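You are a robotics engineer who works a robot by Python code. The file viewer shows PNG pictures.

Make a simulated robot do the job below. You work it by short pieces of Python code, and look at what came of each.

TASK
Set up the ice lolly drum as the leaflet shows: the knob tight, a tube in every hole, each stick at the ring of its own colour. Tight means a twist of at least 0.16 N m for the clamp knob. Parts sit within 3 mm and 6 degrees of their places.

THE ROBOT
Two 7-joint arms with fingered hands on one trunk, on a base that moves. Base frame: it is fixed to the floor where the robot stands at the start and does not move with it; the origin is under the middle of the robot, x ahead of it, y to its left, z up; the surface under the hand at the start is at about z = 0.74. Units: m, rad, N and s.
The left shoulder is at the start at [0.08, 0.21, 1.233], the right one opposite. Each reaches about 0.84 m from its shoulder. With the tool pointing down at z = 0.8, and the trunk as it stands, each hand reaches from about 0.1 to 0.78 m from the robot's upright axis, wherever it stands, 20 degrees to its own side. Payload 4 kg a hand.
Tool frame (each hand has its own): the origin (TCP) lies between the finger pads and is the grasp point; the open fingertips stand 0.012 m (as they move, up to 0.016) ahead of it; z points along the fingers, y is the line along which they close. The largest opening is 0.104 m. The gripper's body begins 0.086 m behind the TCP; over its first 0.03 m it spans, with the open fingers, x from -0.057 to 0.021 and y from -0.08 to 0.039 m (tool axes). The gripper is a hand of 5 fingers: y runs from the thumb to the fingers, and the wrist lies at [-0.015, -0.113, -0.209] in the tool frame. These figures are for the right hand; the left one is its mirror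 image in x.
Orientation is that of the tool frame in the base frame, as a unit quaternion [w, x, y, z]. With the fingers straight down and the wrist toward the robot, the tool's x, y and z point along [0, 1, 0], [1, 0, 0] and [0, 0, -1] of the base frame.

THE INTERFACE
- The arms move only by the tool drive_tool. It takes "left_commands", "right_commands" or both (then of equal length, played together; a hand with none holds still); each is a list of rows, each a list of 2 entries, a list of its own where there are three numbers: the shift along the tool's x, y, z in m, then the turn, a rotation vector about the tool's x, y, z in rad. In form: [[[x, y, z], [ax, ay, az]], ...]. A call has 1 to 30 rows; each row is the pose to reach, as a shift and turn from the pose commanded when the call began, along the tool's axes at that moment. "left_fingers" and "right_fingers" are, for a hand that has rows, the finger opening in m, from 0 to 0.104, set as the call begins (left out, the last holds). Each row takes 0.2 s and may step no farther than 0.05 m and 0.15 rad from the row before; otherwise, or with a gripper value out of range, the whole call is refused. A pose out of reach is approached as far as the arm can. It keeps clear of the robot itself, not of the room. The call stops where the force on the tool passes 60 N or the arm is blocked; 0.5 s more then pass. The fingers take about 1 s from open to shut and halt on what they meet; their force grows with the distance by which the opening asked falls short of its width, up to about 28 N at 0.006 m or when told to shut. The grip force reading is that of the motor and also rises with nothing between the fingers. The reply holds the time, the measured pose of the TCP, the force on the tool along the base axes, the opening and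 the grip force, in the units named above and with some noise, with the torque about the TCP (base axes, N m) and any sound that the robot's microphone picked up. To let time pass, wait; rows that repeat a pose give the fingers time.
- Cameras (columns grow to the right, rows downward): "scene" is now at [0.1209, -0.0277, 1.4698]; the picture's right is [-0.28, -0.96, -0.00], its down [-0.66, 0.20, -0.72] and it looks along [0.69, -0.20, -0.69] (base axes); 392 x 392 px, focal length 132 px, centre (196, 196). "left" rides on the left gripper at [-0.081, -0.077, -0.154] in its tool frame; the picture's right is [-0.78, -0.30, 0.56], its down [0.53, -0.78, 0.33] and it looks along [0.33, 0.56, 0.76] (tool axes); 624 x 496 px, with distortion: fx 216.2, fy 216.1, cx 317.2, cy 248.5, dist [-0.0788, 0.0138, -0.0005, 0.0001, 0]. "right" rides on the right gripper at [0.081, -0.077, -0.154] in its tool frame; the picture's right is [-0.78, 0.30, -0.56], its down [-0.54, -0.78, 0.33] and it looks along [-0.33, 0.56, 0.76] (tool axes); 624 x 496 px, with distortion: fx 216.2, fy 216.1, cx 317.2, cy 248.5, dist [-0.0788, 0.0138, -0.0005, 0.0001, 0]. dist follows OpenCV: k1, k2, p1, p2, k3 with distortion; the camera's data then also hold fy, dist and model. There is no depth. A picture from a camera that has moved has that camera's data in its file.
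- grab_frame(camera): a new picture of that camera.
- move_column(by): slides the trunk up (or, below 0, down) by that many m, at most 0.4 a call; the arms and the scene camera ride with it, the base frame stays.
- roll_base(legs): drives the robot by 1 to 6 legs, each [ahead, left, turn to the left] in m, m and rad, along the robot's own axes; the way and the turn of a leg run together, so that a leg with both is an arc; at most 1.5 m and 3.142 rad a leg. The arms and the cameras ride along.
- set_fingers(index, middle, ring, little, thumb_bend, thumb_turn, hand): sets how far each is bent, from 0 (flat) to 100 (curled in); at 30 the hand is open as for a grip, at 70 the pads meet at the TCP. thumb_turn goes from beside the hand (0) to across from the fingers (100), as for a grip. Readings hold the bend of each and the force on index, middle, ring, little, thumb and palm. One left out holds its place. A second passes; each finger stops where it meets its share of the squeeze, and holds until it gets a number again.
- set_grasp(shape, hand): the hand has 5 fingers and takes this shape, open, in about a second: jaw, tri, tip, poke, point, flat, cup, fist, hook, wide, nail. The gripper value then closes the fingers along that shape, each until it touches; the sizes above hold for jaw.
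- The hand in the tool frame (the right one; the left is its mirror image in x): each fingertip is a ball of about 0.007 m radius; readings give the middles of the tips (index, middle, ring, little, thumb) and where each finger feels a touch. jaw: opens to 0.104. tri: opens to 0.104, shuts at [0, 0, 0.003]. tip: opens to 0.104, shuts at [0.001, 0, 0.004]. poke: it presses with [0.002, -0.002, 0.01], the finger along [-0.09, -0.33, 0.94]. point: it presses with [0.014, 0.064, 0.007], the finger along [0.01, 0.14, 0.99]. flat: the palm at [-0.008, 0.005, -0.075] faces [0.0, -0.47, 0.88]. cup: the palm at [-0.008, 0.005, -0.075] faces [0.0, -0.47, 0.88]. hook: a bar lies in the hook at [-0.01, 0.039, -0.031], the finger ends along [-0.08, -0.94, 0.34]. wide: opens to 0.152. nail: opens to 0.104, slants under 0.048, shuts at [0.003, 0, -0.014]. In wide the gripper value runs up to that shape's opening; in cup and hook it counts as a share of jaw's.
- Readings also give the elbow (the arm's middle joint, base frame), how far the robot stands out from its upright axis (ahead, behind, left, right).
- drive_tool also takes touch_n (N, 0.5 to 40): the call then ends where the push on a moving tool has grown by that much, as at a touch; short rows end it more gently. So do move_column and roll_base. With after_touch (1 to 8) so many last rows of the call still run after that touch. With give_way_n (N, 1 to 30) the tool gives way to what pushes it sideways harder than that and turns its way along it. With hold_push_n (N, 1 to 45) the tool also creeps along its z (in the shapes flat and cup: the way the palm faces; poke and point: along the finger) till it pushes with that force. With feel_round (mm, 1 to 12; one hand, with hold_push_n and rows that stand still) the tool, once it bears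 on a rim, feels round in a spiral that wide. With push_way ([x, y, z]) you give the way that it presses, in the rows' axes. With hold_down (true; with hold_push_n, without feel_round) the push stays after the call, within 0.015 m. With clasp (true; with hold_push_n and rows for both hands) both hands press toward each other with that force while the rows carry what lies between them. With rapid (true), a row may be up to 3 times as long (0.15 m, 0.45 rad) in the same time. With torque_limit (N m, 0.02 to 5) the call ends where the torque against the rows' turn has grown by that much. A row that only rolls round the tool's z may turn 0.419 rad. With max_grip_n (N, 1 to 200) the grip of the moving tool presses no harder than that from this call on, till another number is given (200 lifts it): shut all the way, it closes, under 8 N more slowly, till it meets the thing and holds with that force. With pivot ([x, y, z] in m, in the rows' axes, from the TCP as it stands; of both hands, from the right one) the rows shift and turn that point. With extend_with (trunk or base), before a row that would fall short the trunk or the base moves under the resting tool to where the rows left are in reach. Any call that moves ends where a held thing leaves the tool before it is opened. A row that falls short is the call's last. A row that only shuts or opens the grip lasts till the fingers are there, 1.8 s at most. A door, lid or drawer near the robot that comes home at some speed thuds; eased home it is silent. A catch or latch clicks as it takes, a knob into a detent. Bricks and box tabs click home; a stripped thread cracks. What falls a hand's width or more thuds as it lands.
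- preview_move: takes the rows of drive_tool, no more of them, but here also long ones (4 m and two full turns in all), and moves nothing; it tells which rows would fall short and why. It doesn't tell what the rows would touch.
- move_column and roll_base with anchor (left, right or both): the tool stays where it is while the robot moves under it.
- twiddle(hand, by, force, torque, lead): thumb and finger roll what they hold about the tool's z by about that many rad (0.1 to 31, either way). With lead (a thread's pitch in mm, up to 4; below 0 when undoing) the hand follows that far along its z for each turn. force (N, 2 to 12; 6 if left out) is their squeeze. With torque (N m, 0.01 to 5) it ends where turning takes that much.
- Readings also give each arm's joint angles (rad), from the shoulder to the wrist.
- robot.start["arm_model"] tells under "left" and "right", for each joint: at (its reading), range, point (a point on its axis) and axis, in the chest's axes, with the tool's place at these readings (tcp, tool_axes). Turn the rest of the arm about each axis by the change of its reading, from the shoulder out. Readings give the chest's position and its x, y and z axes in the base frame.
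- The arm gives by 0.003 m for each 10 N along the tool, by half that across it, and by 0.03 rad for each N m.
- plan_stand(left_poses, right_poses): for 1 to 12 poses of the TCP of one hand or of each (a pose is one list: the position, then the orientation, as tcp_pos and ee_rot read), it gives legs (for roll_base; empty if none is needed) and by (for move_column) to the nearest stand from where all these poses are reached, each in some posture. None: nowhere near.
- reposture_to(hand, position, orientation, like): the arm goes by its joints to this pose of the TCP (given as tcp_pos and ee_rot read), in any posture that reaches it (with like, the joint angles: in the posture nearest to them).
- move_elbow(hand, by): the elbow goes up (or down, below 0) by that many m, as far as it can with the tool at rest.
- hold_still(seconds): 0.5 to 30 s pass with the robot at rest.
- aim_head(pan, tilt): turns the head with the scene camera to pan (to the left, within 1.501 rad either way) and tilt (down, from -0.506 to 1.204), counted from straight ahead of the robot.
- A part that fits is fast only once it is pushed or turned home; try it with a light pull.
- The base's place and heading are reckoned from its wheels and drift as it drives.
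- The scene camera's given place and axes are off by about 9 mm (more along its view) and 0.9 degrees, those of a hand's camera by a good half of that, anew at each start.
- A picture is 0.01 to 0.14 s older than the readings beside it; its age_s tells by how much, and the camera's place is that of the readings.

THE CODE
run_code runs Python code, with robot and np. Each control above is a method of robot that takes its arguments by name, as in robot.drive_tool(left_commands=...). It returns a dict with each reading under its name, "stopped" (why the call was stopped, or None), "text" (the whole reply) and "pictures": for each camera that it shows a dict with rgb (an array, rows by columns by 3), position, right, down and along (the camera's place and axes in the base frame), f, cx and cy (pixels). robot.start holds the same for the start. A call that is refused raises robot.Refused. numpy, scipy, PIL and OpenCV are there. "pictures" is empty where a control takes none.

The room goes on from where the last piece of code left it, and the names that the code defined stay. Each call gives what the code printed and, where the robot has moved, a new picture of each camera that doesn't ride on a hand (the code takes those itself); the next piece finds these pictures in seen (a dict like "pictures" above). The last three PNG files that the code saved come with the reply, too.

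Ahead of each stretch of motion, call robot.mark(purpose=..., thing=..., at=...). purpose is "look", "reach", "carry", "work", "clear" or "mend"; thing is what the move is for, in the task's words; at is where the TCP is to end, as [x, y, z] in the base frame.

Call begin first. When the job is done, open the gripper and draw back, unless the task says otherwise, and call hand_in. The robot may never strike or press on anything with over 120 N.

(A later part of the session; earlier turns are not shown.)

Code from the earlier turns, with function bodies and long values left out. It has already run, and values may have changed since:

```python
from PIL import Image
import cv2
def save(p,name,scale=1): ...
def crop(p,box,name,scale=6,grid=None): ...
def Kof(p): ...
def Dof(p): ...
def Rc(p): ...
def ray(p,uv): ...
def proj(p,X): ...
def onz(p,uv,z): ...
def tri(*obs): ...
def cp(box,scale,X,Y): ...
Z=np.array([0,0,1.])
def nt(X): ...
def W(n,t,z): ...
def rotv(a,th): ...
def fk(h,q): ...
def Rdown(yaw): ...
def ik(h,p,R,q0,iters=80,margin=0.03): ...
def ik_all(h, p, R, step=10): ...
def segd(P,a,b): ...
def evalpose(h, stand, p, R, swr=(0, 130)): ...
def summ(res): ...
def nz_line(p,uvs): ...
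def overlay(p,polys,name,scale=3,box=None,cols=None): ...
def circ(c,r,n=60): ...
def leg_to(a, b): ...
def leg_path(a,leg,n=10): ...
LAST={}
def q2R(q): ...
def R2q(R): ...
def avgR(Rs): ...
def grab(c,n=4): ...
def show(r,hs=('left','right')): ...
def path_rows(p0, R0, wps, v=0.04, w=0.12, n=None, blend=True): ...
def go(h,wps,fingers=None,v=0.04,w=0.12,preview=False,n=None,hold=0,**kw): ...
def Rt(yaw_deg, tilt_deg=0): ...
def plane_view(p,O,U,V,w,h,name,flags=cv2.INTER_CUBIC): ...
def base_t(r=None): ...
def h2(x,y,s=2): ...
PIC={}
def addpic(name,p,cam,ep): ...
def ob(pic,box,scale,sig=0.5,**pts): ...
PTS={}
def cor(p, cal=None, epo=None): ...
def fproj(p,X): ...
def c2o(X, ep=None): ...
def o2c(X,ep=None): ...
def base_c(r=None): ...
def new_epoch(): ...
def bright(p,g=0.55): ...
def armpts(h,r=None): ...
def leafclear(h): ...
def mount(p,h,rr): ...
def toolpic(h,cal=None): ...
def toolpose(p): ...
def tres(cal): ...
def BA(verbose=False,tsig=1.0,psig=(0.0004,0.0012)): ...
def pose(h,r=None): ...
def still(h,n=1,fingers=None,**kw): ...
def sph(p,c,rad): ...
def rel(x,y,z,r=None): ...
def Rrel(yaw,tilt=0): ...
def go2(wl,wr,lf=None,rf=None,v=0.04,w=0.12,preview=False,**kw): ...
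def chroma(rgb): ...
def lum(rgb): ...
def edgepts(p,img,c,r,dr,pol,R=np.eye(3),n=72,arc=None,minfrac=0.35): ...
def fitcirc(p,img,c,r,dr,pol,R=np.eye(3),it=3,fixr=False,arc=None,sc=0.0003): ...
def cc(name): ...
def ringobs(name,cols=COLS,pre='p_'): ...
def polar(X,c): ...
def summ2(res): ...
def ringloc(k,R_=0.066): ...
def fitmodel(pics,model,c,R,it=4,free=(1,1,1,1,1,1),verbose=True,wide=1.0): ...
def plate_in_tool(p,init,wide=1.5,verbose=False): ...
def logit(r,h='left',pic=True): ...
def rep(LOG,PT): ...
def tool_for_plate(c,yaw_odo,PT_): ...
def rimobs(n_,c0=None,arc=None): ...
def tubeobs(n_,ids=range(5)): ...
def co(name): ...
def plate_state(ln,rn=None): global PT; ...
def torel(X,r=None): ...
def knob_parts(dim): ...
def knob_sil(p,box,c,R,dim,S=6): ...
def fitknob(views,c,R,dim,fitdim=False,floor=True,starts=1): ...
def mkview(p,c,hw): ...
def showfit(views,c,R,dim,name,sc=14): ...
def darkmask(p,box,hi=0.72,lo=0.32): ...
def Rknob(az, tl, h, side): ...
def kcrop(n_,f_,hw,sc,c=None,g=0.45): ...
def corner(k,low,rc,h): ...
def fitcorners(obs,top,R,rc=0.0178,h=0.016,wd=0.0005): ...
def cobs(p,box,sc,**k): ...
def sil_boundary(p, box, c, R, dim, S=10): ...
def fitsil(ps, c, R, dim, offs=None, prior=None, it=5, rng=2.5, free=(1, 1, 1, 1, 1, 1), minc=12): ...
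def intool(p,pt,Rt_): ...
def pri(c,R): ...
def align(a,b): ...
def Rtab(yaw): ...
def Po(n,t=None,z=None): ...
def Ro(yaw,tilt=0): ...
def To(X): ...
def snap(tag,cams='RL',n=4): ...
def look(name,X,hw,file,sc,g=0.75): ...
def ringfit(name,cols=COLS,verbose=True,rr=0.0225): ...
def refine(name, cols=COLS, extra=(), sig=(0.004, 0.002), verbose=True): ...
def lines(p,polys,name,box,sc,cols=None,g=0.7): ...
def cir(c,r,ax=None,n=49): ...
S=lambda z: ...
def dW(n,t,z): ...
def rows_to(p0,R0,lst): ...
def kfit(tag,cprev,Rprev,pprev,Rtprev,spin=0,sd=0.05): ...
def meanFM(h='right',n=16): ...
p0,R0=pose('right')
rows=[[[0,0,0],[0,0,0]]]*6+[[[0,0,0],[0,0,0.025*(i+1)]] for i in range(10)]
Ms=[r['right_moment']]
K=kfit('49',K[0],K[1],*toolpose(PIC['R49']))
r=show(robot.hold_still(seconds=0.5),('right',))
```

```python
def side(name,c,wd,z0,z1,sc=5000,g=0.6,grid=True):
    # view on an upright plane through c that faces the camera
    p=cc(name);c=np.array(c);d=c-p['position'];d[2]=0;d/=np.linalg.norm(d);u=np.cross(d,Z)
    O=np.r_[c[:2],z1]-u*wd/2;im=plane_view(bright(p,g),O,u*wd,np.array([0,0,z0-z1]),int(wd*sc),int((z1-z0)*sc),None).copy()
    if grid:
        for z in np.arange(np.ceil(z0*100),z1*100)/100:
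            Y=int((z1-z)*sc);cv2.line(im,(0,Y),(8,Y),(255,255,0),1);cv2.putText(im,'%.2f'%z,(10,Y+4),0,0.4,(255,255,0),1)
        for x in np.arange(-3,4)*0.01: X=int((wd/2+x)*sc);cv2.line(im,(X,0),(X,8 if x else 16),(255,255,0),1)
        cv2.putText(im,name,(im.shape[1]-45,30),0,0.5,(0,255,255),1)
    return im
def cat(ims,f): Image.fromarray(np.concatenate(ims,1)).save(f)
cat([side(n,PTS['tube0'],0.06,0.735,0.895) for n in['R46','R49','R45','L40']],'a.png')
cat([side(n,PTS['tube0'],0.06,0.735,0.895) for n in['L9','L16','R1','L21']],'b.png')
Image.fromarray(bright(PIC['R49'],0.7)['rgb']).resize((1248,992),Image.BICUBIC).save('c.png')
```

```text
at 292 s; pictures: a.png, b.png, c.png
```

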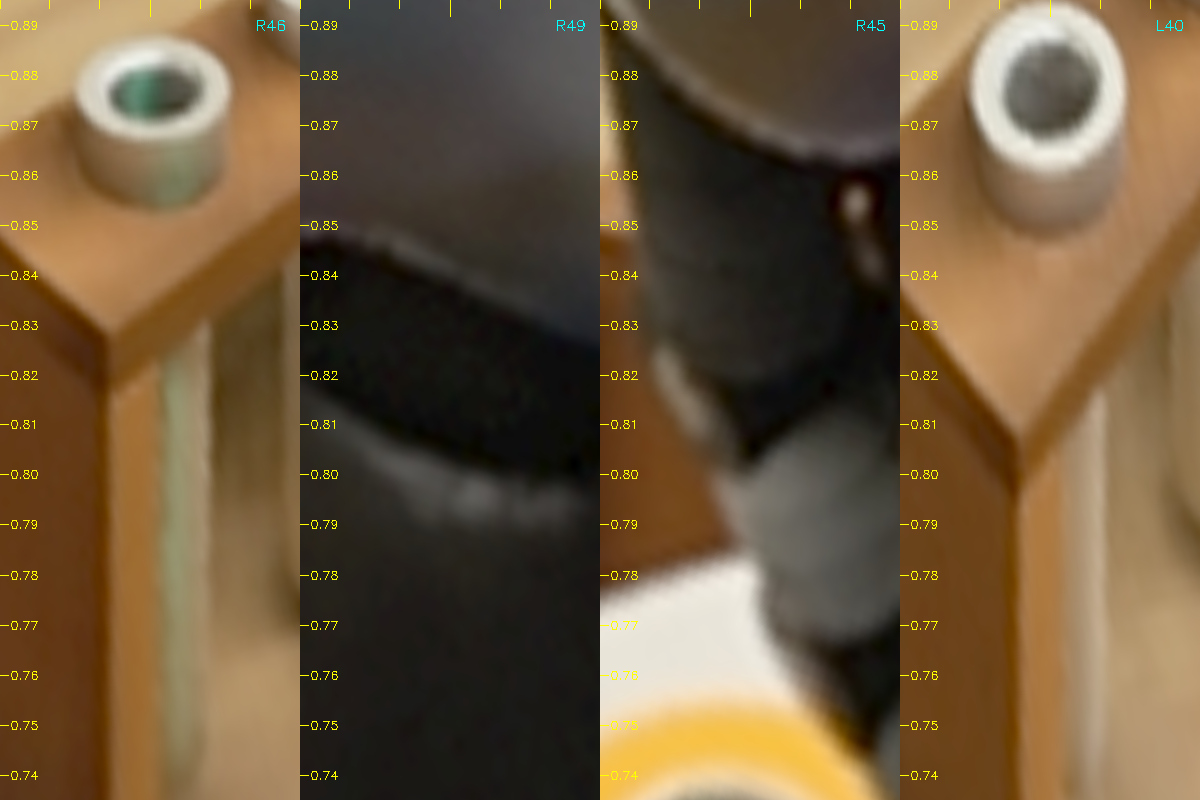

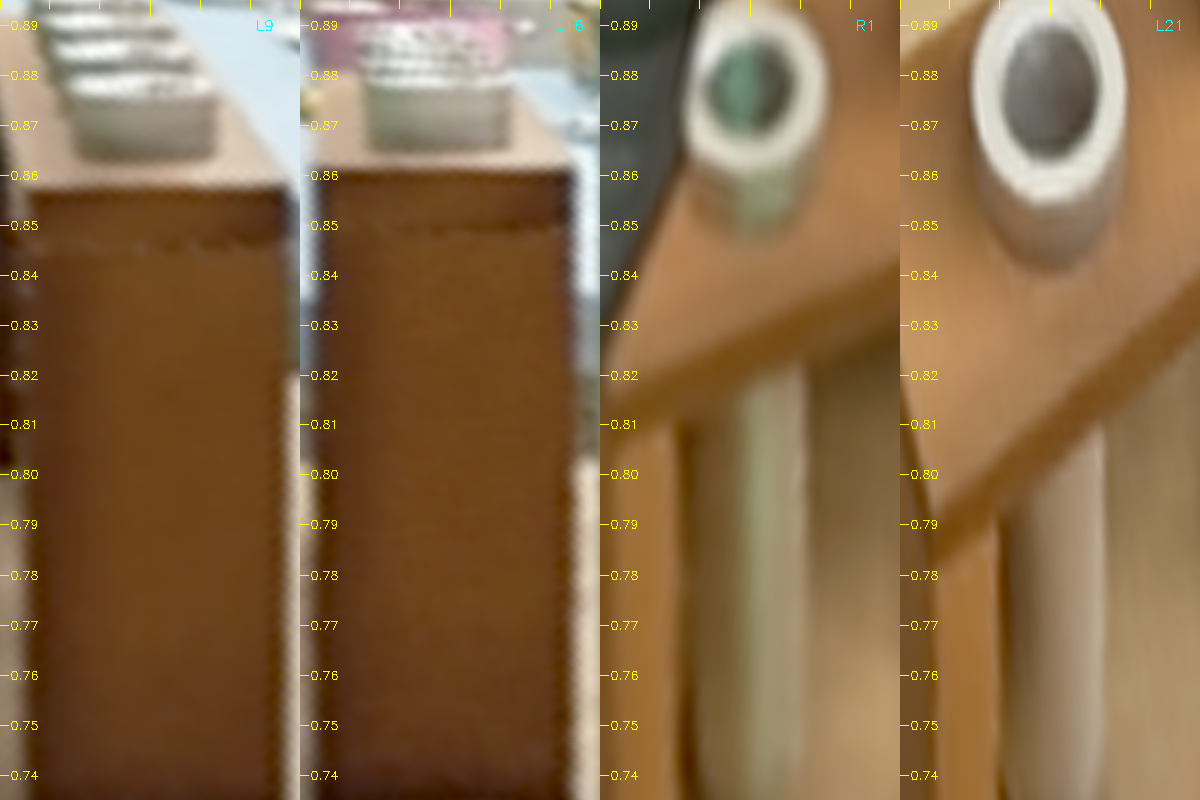

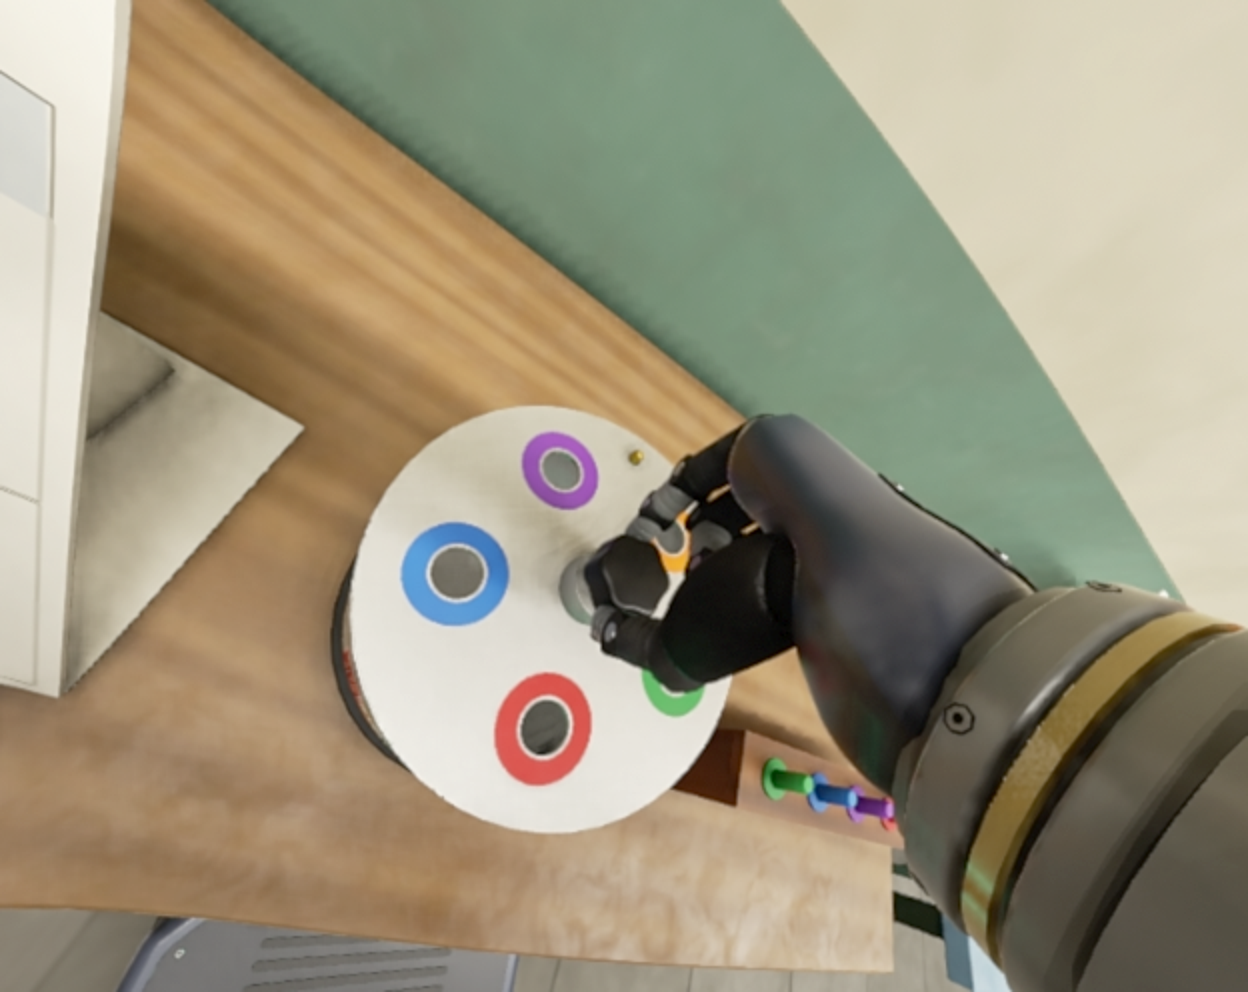

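```python
cat([side('R46',PTS['tube1'],0.06,0.70,0.86),side('R1',PTS['tube0'],0.06,0.70,0.86),side('L21',PTS['tube0'],0.06,0.70,0.86),side('L40',PTS['tube1'],0.06,0.70,0.86),side('R40',PTS['tube2'],0.06,0.70,0.86)],'a.png')
cat([side(n,PTS['sg'],0.06,0.72,0.88) for n in['R49','R48','L49','R40','R46']],'b.png')
Image.fromarray(bright(PIC['R46'],0.7)['rgb']).resize((1248,992),Image.BICUBIC).save('c.png')
```

```text
at 292 s; pictures: a.png, b.png, c.png
```

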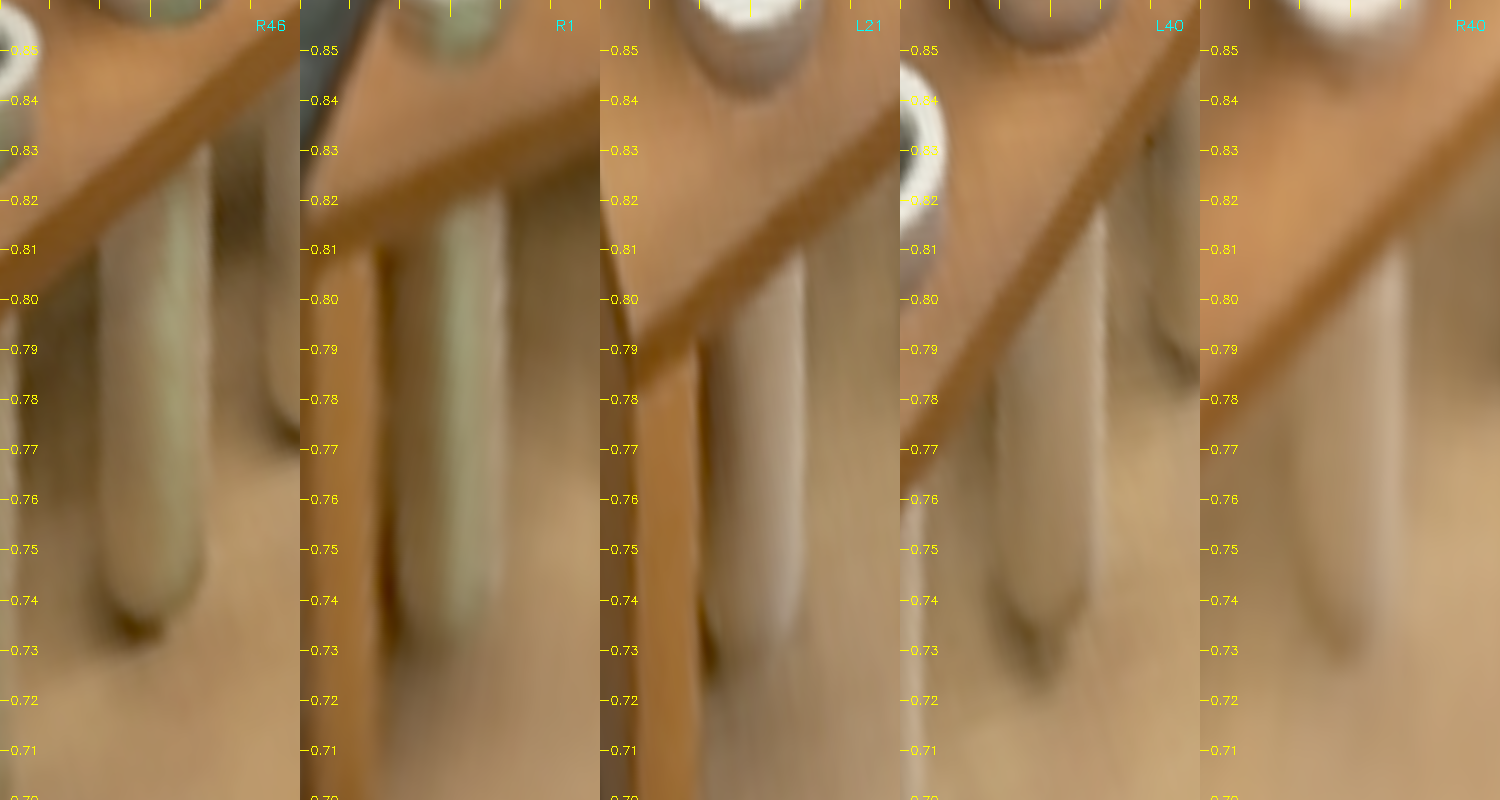

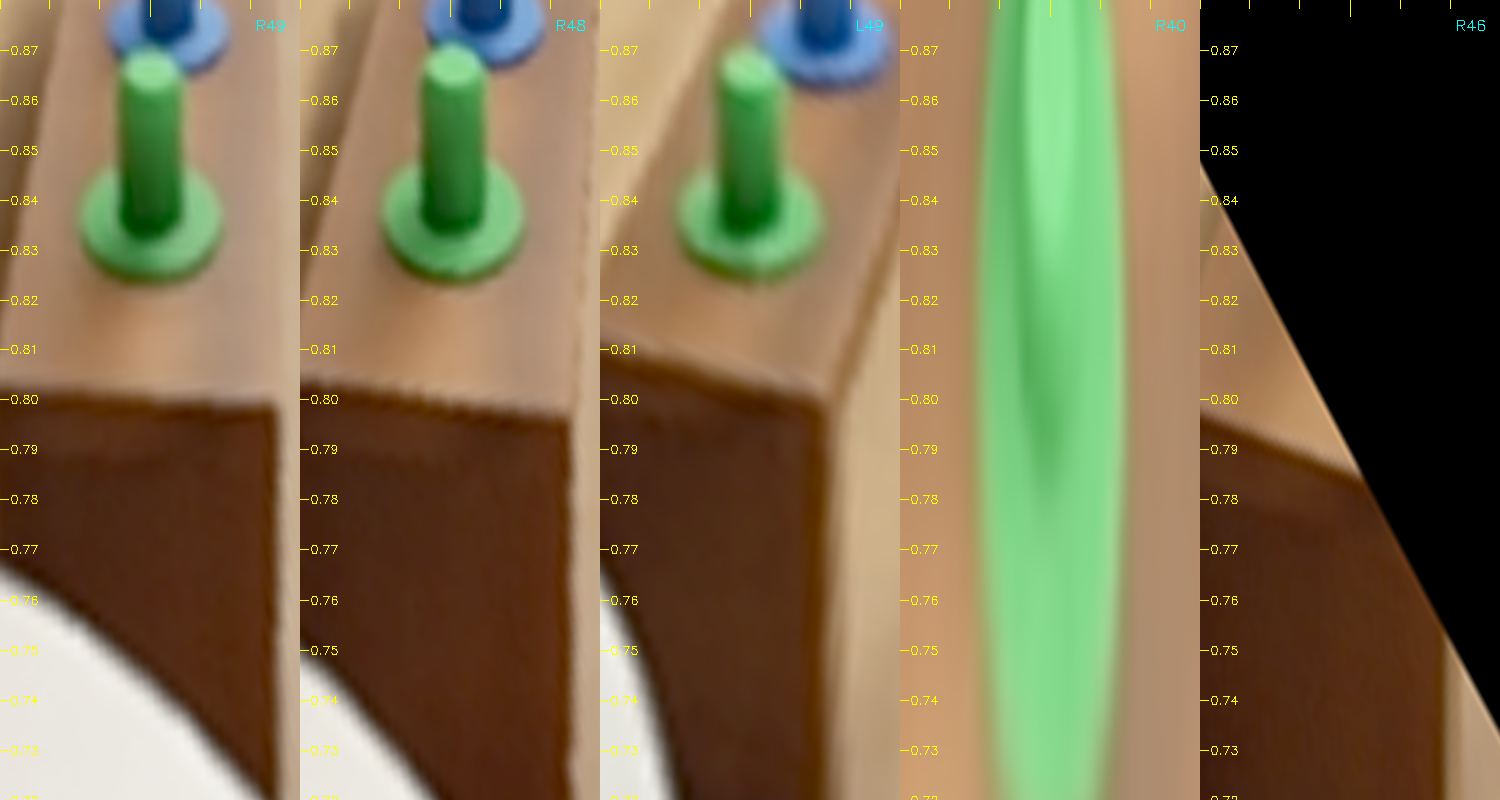

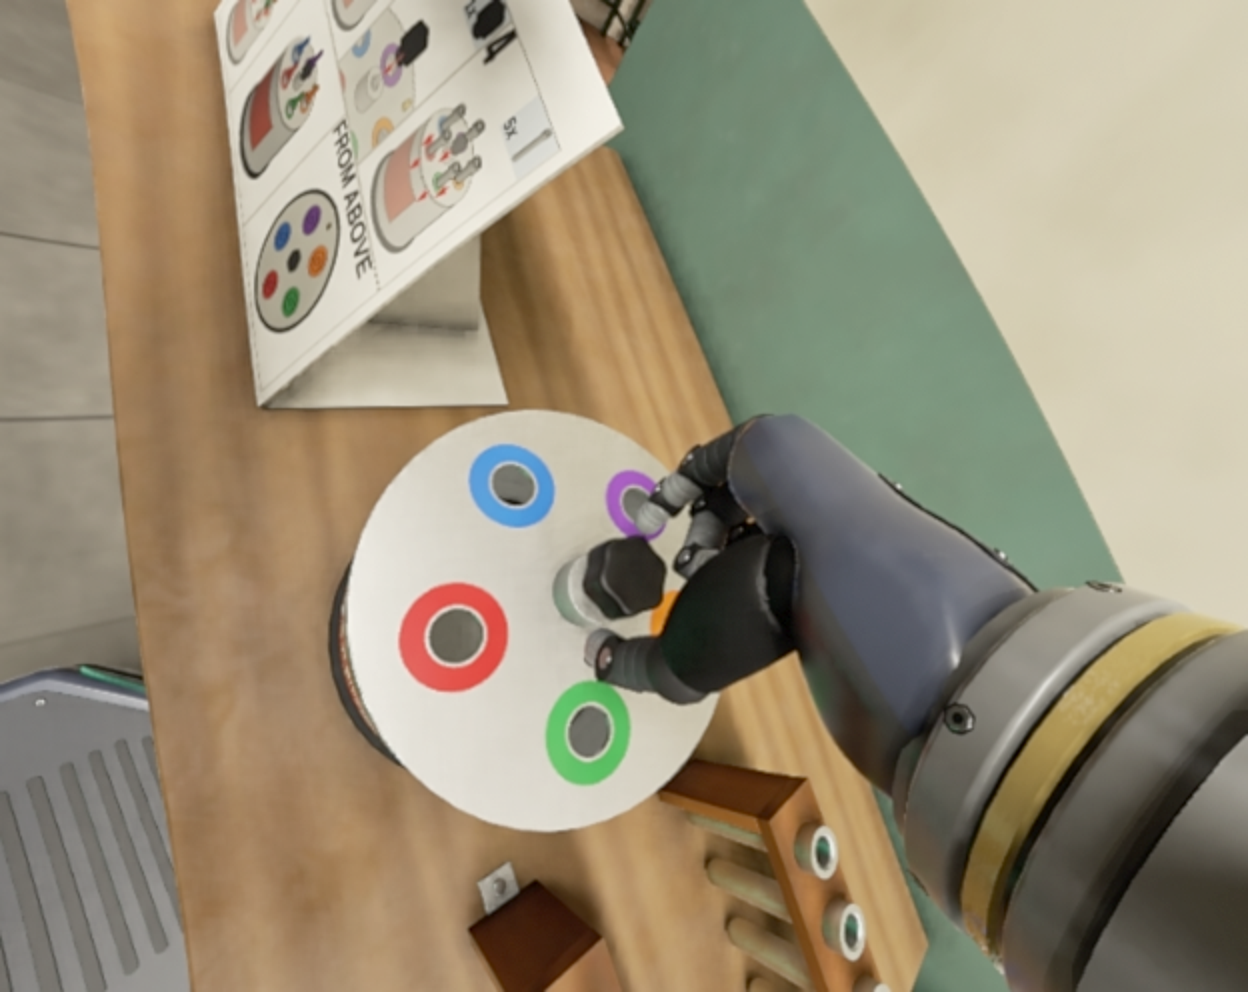

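```python
p0,R0=pose('right')
T0=nt(PTS['tube0']);Pp=Po(T0+[0,0,0.03]);Rg=Ro(5)
robot.mark(purpose='clear',thing='clamp knob',at=[float(v) for v in p0+[0,0,0.035]])
r=show(robot.set_grasp(shape='tri',hand='right'),('right',))
robot.mark(purpose='reach',thing='first tube',at=[float(v) for v in Po(T0)])
wps=[(p0+[0,0,0.04],R0),(Po(0.56,0.12,0.975),Ro(0)),(Pp+[0,0,0.03],Rg),(Pp,Rg)]
r=go('right',wps,fingers=0.046,v=0.04)
print(r['right_fingertips'])
snap('50')
look('R50',PTS['tube0']+[0,0,0.012],60,'a.png',8);look('L50',PTS['tube0']+[0,0,0.012],35,'b.png',12)
```

```text
t 293.1 stopped None base [0.0352, 0.0956, -0.603] chest z 1.3584
  right tcp [ 0.4695 -0.1153  0.9331] nt [0.4433 0.1928 0.9331] yaw_t -8.7 z-axis [ 0.004 -0.005 -1.   ] F [1.9, 0.2, -0.9] M [-0.03, 0.01, -0.02] w 0.0926 g 0.0
     q [-0.337, 0.536, -0.731, 1.264, -0.265, -1.452, 1.239] elbow nt [ 0.195 -0.07   1.094] ff [0.0, 0.1, 0.0, 0.0, 0.0, 0.0]
t 296.8 stopped None base [0.0353, 0.0954, -0.603] chest z 1.3574
  right tcp [ 0.4123 -0.3624  0.9085] nt [ 0.5476 -0.0384  0.9085] yaw_t 0.6 z-axis [ 0.009 -0.004 -1.   ] F [1.2, 0.0, 0.2] M [0.02, 0.03, 0.02] w 0.0444 g 0.1
     q [0.319, 0.372, -0.585, 1.344, -0.002, -1.031, 0.34] elbow nt [ 0.148 -0.149  1.074] ff [0.0, 0.0, 0.0, 0.0, 0.0, 0.0]
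  * right joints allow a turn about the tool's z of : [1.92, -1.92]
[[0.009, 0.0297, 0.0038], [-0.0088, 0.0298, 0.0039], [-0.0251, -0.007, -0.0552], [-0.0363, -0.0087, -0.0617], [-0.0002, -0.0311, 0.0037]]
R50 (np.int64(246), np.int64(232), np.int64(366), np.int64(352)) 8
L50 (np.int64(323), np.int64(59), np.int64(393), np.int64(129)) 12
at 297 s; pictures: scene, a.png, b.png
```

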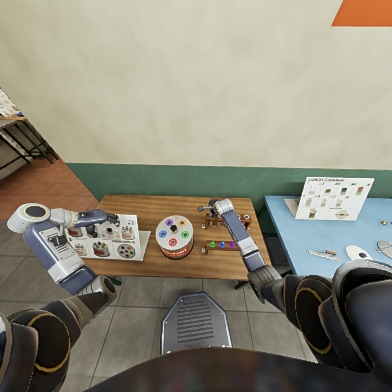

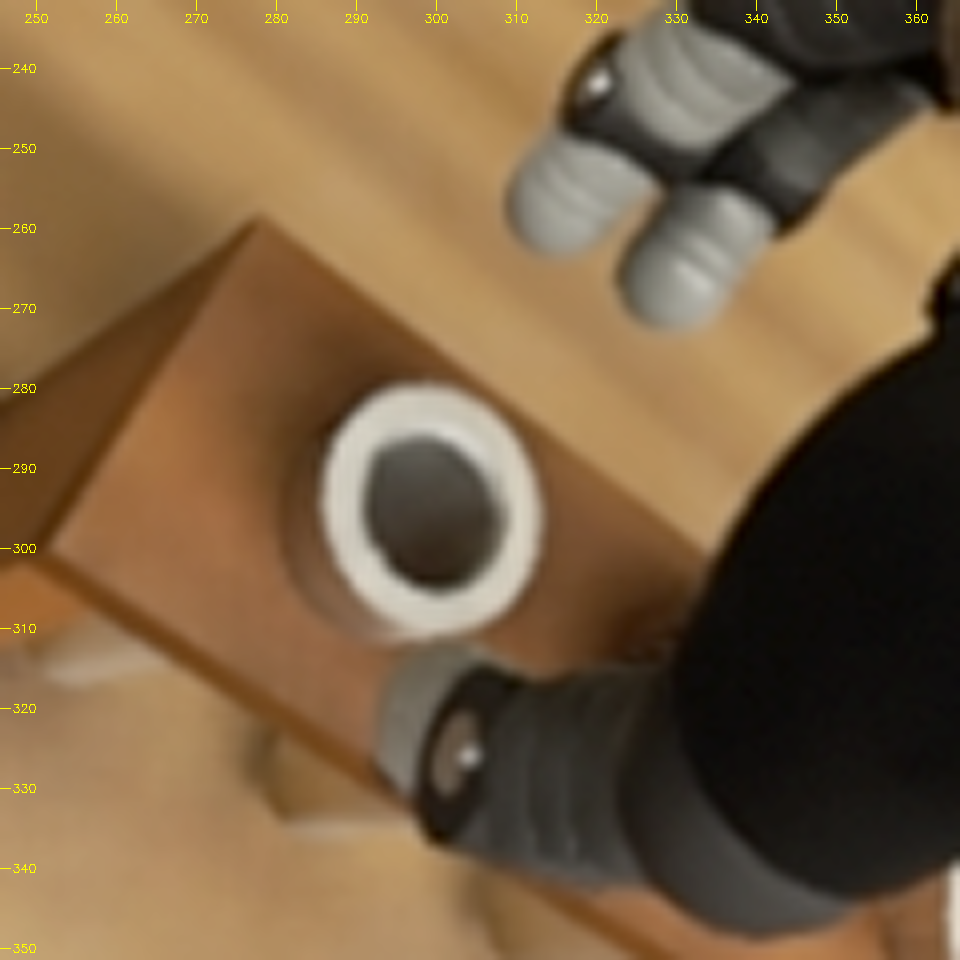

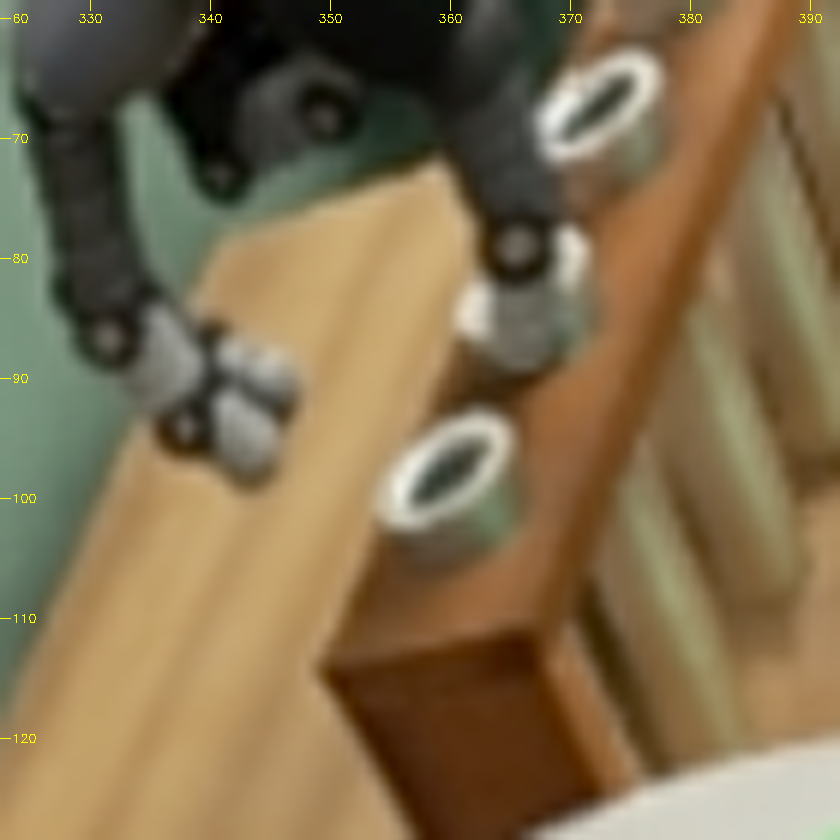

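```python
def collar(name,c,p=None,verbose=True):
    p=p or cc(name);im=lum(p['rgb'])
    fo=fitcirc(p,im,c,0.0148,0.003,-1,sc=0.0004);fi=fitcirc(p,im,fo['c'] if fo else c,0.0092,0.002,1,sc=0.0004)
    if verbose:
        for f in(fo,fi):
            if f:print(name,nt(f['c']),'r',round(f['r']*1e3,2),f['n'],round(f['rms']*1e3,2))
    return fo,fi
fo,fi=collar('R50',PTS['tube0']);fo2,fi2=collar('L50',PTS['tube0'])
print(nt(PTS['tube0']),To(toolpose(PIC['R50'])[0]))
pR,pL=cc('R50'),cc('L50')
print(nt(tri((pR,fproj(pR,fo['c'][None])[0]),(pL,fproj(pL,fo2['c'][None])[0]))[0]))
p1,R1=toolpose(PIC['R50']);tp=o2c(p1+np.array(r['right_fingertips'])[[0,1,4]]@R1.T)
def ball(p,c,r_): d=c-p['position'];return cir(c,r_,d/np.linalg.norm(d))
lines(pR,[ball(pR,x,0.007) for x in tp]+[cir(fo['c'],0.0148),cir(fo['c']-[0,0,0.012],0.0148)],'a.png',(270,240,345,340),10)
lines(pL,[ball(pL,x,0.007) for x in tp]+[cir(fo['c'],0.0148),cir(fo['c']-[0,0,0.012],0.0148)],'b.png',(333,75,375,110),20)
```

```text
R50 [0.6177 0.011  0.877 ] r 15.28 70 0.13
R50 [0.6167 0.0109 0.877 ] r 9.76 72 0.41
L50 [0.6183 0.0116 0.877 ] r 15.24 63 0.38
L50 [0.6177 0.0115 0.877 ] r 8.66 72 0.39
[0.618  0.0118 0.877 ] [0.6175 0.0129 0.9077]
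[0.6183 0.011  0.8765]
at 297 s; pictures: a.png, b.png
```

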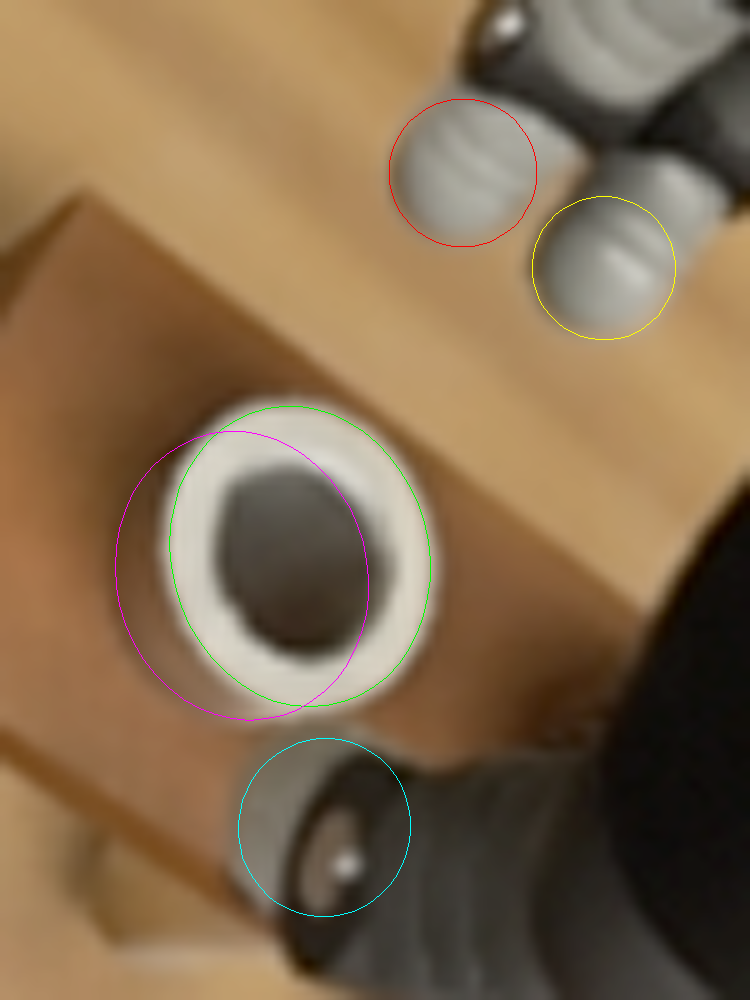

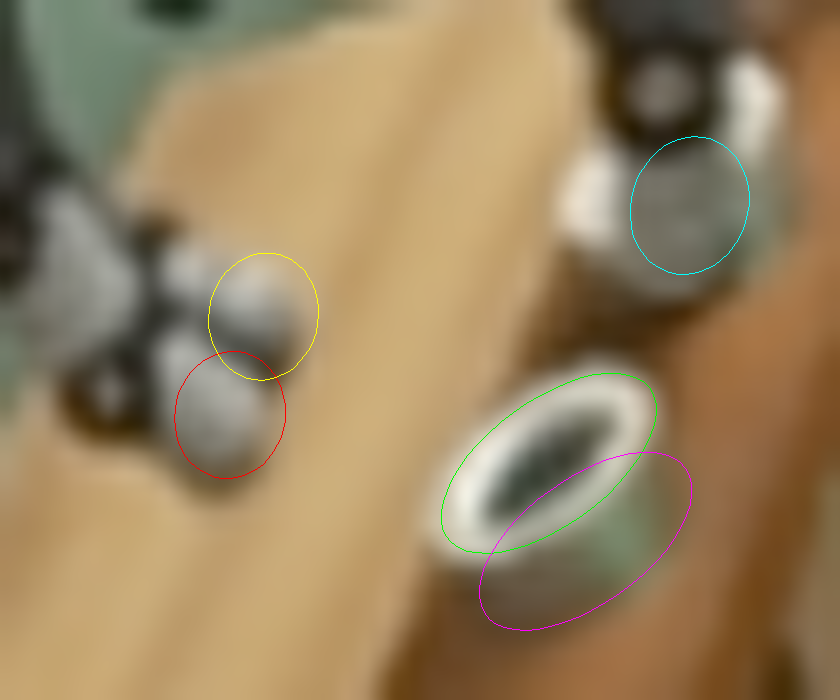

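```python
p0,R0=pose('right');Rg=Ro(5);Pg=Po(0.6170,0.0108,0.8768)
robot.mark(purpose='reach',thing='first tube',at=[float(v) for v in Pg])
lst=[(Pg+[0,0,z],Rg) for z in[0.024,0.017,0.011,0.006,0.002,0]]
r=show(robot.drive_tool(right_commands=rows_to(p0,R0,lst),right_fingers=0.041,touch_n=2.0),('right',))
print(To(pose('right')[0]))
r=still('right',5,0.0,max_grip_n=7)
print(r['right_fingertips'])
snap('51');print(To(toolpose(PIC['R51'])[0]))
look('R51',PTS['tube0'],50,'a.png',9);look('L51',PTS['tube0'],25,'b.png',16)
fo,fi=collar('R51',PTS['tube0'])
```

```text
t 298.6 stopped None base [0.0354, 0.0954, -0.603] chest z 1.3574
  right tcp [ 0.4096 -0.3631  0.8768] nt [ 0.5459 -0.0406  0.8768] yaw_t 0.6 z-axis [ 0.001  0.003 -1.   ] F [0.3, -0.1, 0.3] M [-0.03, 0.0, -0.02] w 0.0403 g 0.2
     q [0.314, 0.36, -0.581, 1.257, -0.007, -0.941, 0.342] elbow nt [ 0.143 -0.148  1.071] ff [0.4, 0.3, 0.0, 0.0, 0.1, 0.0]
  * right joints allow a turn about the tool's z of : [1.745, -1.745]
[0.6158 0.0113 0.8775]
t 300.2 stopped None base [0.0354, 0.0954, -0.603] chest z 1.359
  right tcp [ 0.4112 -0.3651  0.8782] nt [ 0.5483 -0.0412  0.8782] yaw_t 0.5 z-axis [ 0.001 -0.002 -1.   ] F [4.0, -2.7, -0.4] M [-0.03, 0.01, -0.08] w 0.0322 g 7.2
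     q [0.314, 0.36, -0.581, 1.257, -0.01, -0.939, 0.346] elbow nt [ 0.143 -0.148  1.071] ff [5.1, 3.5, 0.0, 0.0, 5.3, 0.1]
  * left_mean force : [-0.02, 0.04, -0.02]
  * right_mean force : [2.53, -2.01, 0.55]
  * right_touch : [[0.0126, 0.0262, 0.0125], [-0.0044, 0.0246, 0.0115], None, None, [0.0007, -0.0168, 0.0046]]
  * right joints allow a turn about the tool's z of : [1.745, -1.745]
[[0.0091, 0.0247, 0.0045], [-0.0089, 0.0263, 0.0036], [-0.0254, -0.0059, -0.0641], [-0.0368, -0.0072, -0.069], [0.0002, -0.0197, 0.002]]
[0.6186 0.0098 0.8764]
R51 (np.int64(264), np.int64(237), np.int64(364), np.int64(337)) 9
L51 (np.int64(335), np.int64(73), np.int64(385), np.int64(123)) 16
R51 [0.6204 0.0109 0.877 ] r 15.06 70 0.27
R51 [0.6193 0.0112 0.877 ] r 9.52 61 0.42
at 300 s; pictures: scene, a.png, b.png
```

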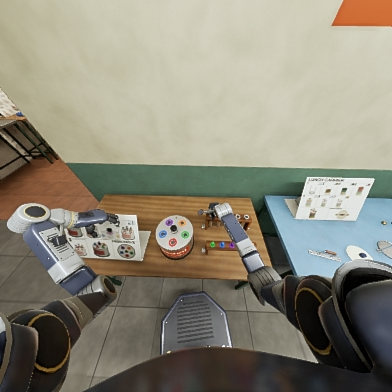

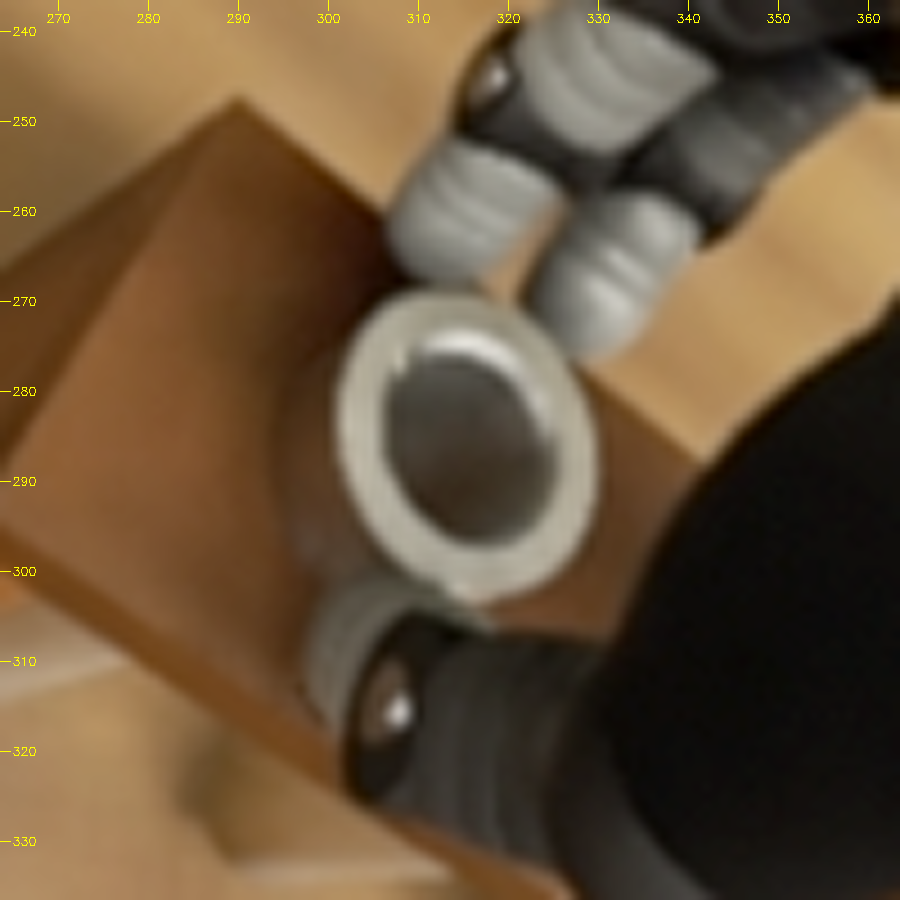

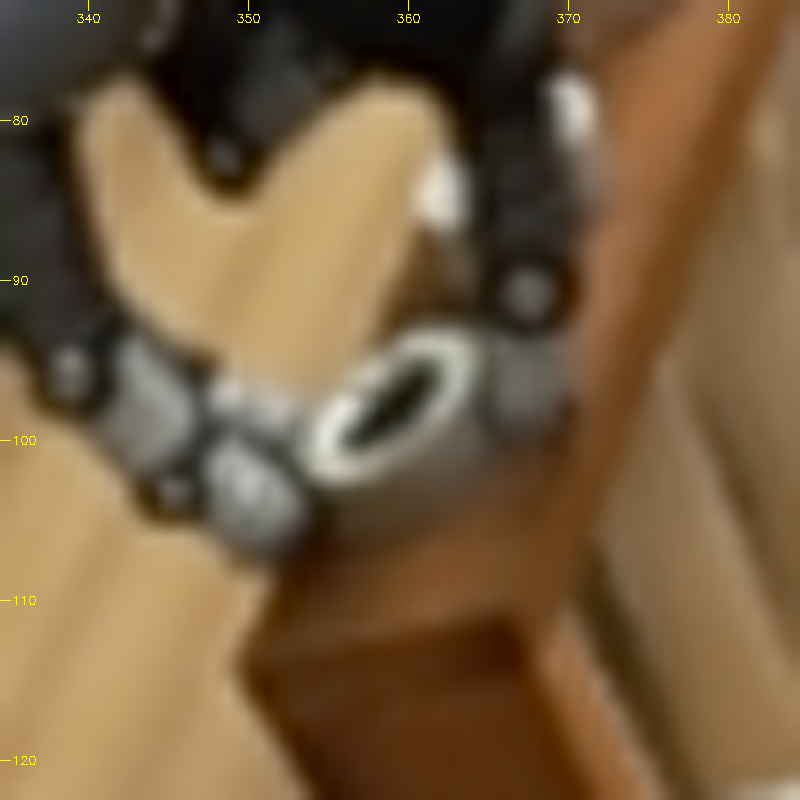

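```python
p0,R0=pose('right')
robot.mark(purpose='mend',thing='first tube (grip)',at=[float(v) for v in Pg+[0,0,0.0016]])
d=(R0.T@dW(0.0005,0,0.0016)).tolist()
r=show(robot.drive_tool(right_commands=[[[0,0,0],[0,0,0]]]+[[d,[0,0,0]]]*2,right_fingers=0.039),('right',))
print(To(pose('right')[0]),r['right_fingertips'])
r=still('right',5,0.0,max_grip_n=7)
print(r['right_fingertips'])
snap('52');print(To(toolpose(PIC['R52'])[0]))
look('R52',PTS['tube0'],50,'a.png',9);look('L52',PTS['tube0'],25,'b.png',16)
fo,fi=collar('R52',PTS['tube0'])
```

```text
t 301.8 stopped None base [0.0353, 0.0954, -0.603] chest z 1.3579
  right tcp [ 0.4078 -0.3634  0.8789] nt [ 0.5446 -0.042   0.8789] yaw_t 0.9 z-axis [-0.001 -0.003 -1.   ] F [0.7, -0.4, -0.1] M [-0.01, 0.03, -0.03] w 0.0394 g 0.0
     q [0.318, 0.36, -0.583, 1.262, -0.003, -0.946, 0.332] elbow nt [ 0.143 -0.148  1.071] ff [0.0, 0.0, 0.0, 0.0, 0.0, 0.1]
  * right joints allow a turn about the tool's z of : [1.745, -1.745]
[0.6172 0.0099 0.8792] [[0.0089, 0.0254, 0.0041], [-0.0089, 0.0263, 0.0036], [-0.0254, -0.0067, -0.0554], [-0.0365, -0.0073, -0.0621], [0.0, -0.0259, 0.0026]]
t 304.0 stopped None base [0.0353, 0.0954, -0.603] chest z 1.3579
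  right tcp [ 0.408  -0.3633  0.8789] nt [ 0.5447 -0.0418  0.8789] yaw_t 0.9 z-axis [-0.002 -0.001 -1.   ] F [0.2, 0.5, 0.8] M [0.0, -0.03, 0.03] w 0.0207 g 5.2
     q [0.318, 0.36, -0.583, 1.262, -0.003, -0.946, 0.332] elbow nt [ 0.143 -0.148  1.071] ff [3.4, 3.0, 0.1, 0.0, 5.7, 0.1]
  * left_mean force : [0.11, 0.2, -0.04]
  * right_mean force : [0.1, -0.16, 0.15]
  * right_touch : [[0.0058, 0.0137, 0.0034], [-0.0062, 0.0131, 0.0039], None, None, [0.0011, -0.0135, 0.0028]]
  * right joints allow a turn about the tool's z of : [1.745, -1.745]
[[0.0092, 0.0188, 0.0039], [-0.0091, 0.0179, 0.0045], [-0.0254, -0.0063, -0.0624], [-0.0356, -0.0072, -0.0694], [0.0005, -0.0194, 0.0026]]
[0.6172 0.01   0.8793]
R52 (np.int64(263), np.int64(237), np.int64(363), np.int64(337)) 9
L52 (np.int64(335), np.int64(73), np.int64(385), np.int64(123)) 16
R52 [0.6193 0.0106 0.877 ] r 15.25 58 0.23
R52 [0.618  0.0108 0.877 ] r 9.72 69 0.44
at 304 s; pictures: scene, a.png, b.png
```

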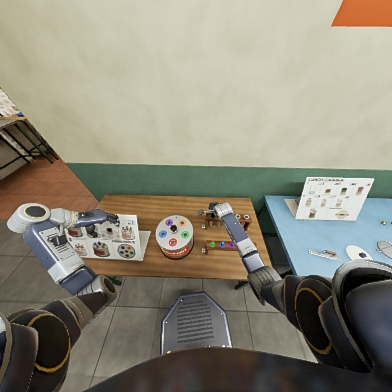

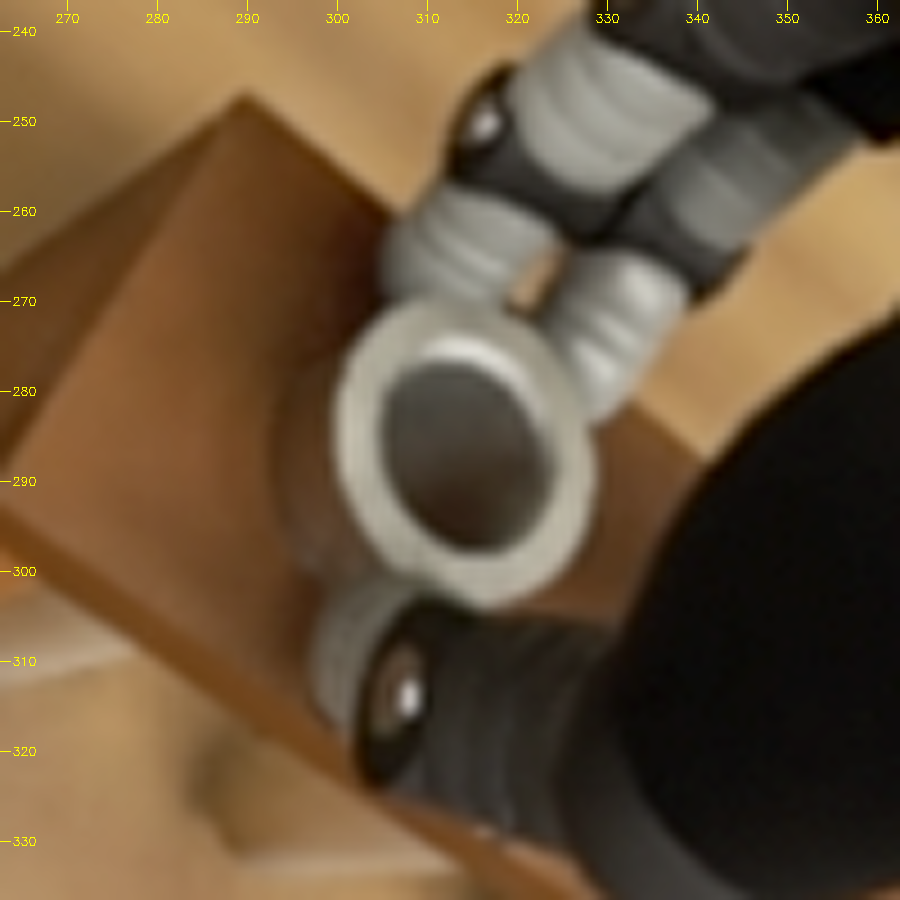

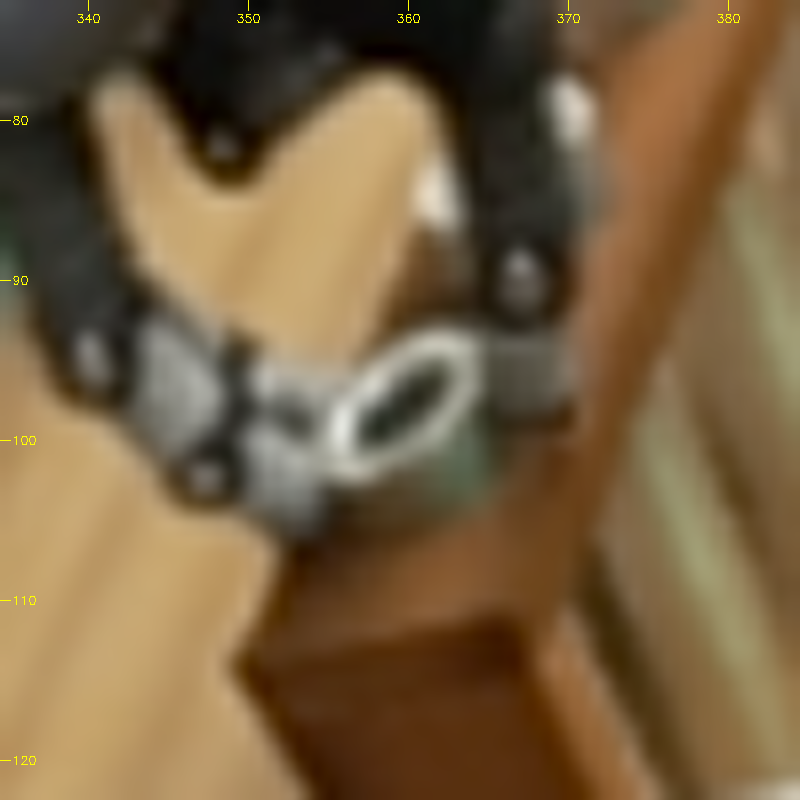

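```python
p0,R0=pose('right');Rg=Ro(5,2.5)
robot.mark(purpose='mend',thing='first tube (grip)',at=[float(v) for v in p0+[0,0,-0.002]])
lst=[(p0,Ro(5,1.2)),(p0,Rg)]+[(p0+[0,0,-0.001*i],Rg) for i in range(1,5)]
r=show(robot.drive_tool(right_commands=rows_to(p0,R0,lst),right_fingers=0.030,touch_n=1.5),('right',))
print(To(pose('right')[0]),r['right_fingertips'])
r=still('right',5,0.0,max_grip_n=8)
print(r['right_fingertips'])
snap('53');print(To(toolpose(PIC['R53'])[0]))
look('R53',PTS['tube0'],50,'a.png',9);look('L53',PTS['tube0'],25,'b.png',16)
fo,fi=collar('R53',PTS['tube0'])
```

```text
t 305.5 stopped stopped in row 5 (right hand): the force on the tool changed by as much as was asked; the commanded pose now lies on the row's line, as far along as the tool got base [0.0354, 0.0954, -0.603] chest z 1.3579
  right tcp [ 0.4088 -0.3635  0.8804] nt [ 0.5455 -0.0414  0.8804] yaw_t 0.5 z-axis [ 0.033 -0.021 -0.999] F [-0.5, 0.0, -0.4] M [0.03, 0.03, 0.02] w 0.0283 g 0.0
     q [0.326, 0.328, -0.579, 1.283, -0.037, -0.899, 0.344] elbow nt [ 0.133 -0.144  1.068] ff [0.0, 0.0, 0.0, 0.0, 0.1, 0.1]
  * right joints allow a turn about the tool's z of : [1.92, -1.92]
  * stopped in row 5 (right hand) : the force on the tool changed by as much as was asked; the commanded pose now lies on the row's line, as far along as the tool got
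[0.6166 0.0092 0.8798] [[0.0092, 0.0223, 0.0045], [-0.0091, 0.022, 0.004], [-0.0247, -0.0068, -0.0573], [-0.0357, -0.0079, -0.0641], [0.0004, -0.0223, 0.0035]]
t 307.0 stopped None base [0.0354, 0.0954, -0.603] chest z 1.3579
  right tcp [ 0.4099 -0.3624  0.8786] nt [ 0.5457 -0.0399  0.8786] yaw_t 0.5 z-axis [ 0.033 -0.021 -0.999] F [-0.1, 0.1, 0.7] M [0.01, 0.04, -0.02] w 0.0221 g 8.3
     q [0.325, 0.328, -0.581, 1.279, -0.037, -0.899, 0.346] elbow nt [ 0.132 -0.144  1.067] ff [4.3, 3.5, 0.0, 0.1, 8.8, 0.0]
  * left_mean force : [0.0, -0.04, 0.04]
  * right_mean force : [-0.02, 0.52, 1.06]
  * right_touch : [[0.0068, 0.0141, 0.0042], [-0.0053, 0.0126, 0.0042], None, None, [0.0012, -0.0152, 0.0041]]
  * right joints allow a turn about the tool's z of : [1.92, -1.92]
[[0.0085, 0.018, 0.0041], [-0.0076, 0.0173, 0.0034], [-0.0245, -0.0069, -0.0628], [-0.036, -0.0079, -0.0676], [-0.0001, -0.0196, 0.0034]]
[0.6165 0.0098 0.8793]
R53 (np.int64(263), np.int64(236), np.int64(363), np.int64(336)) 9
L53 (np.int64(335), np.int64(73), np.int64(385), np.int64(123)) 16
R53 [0.6189 0.0103 0.877 ] r 15.32 56 0.21
R53 [0.6176 0.0105 0.877 ] r 9.74 67 0.44
at 307 s; pictures: scene, a.png, b.png
```

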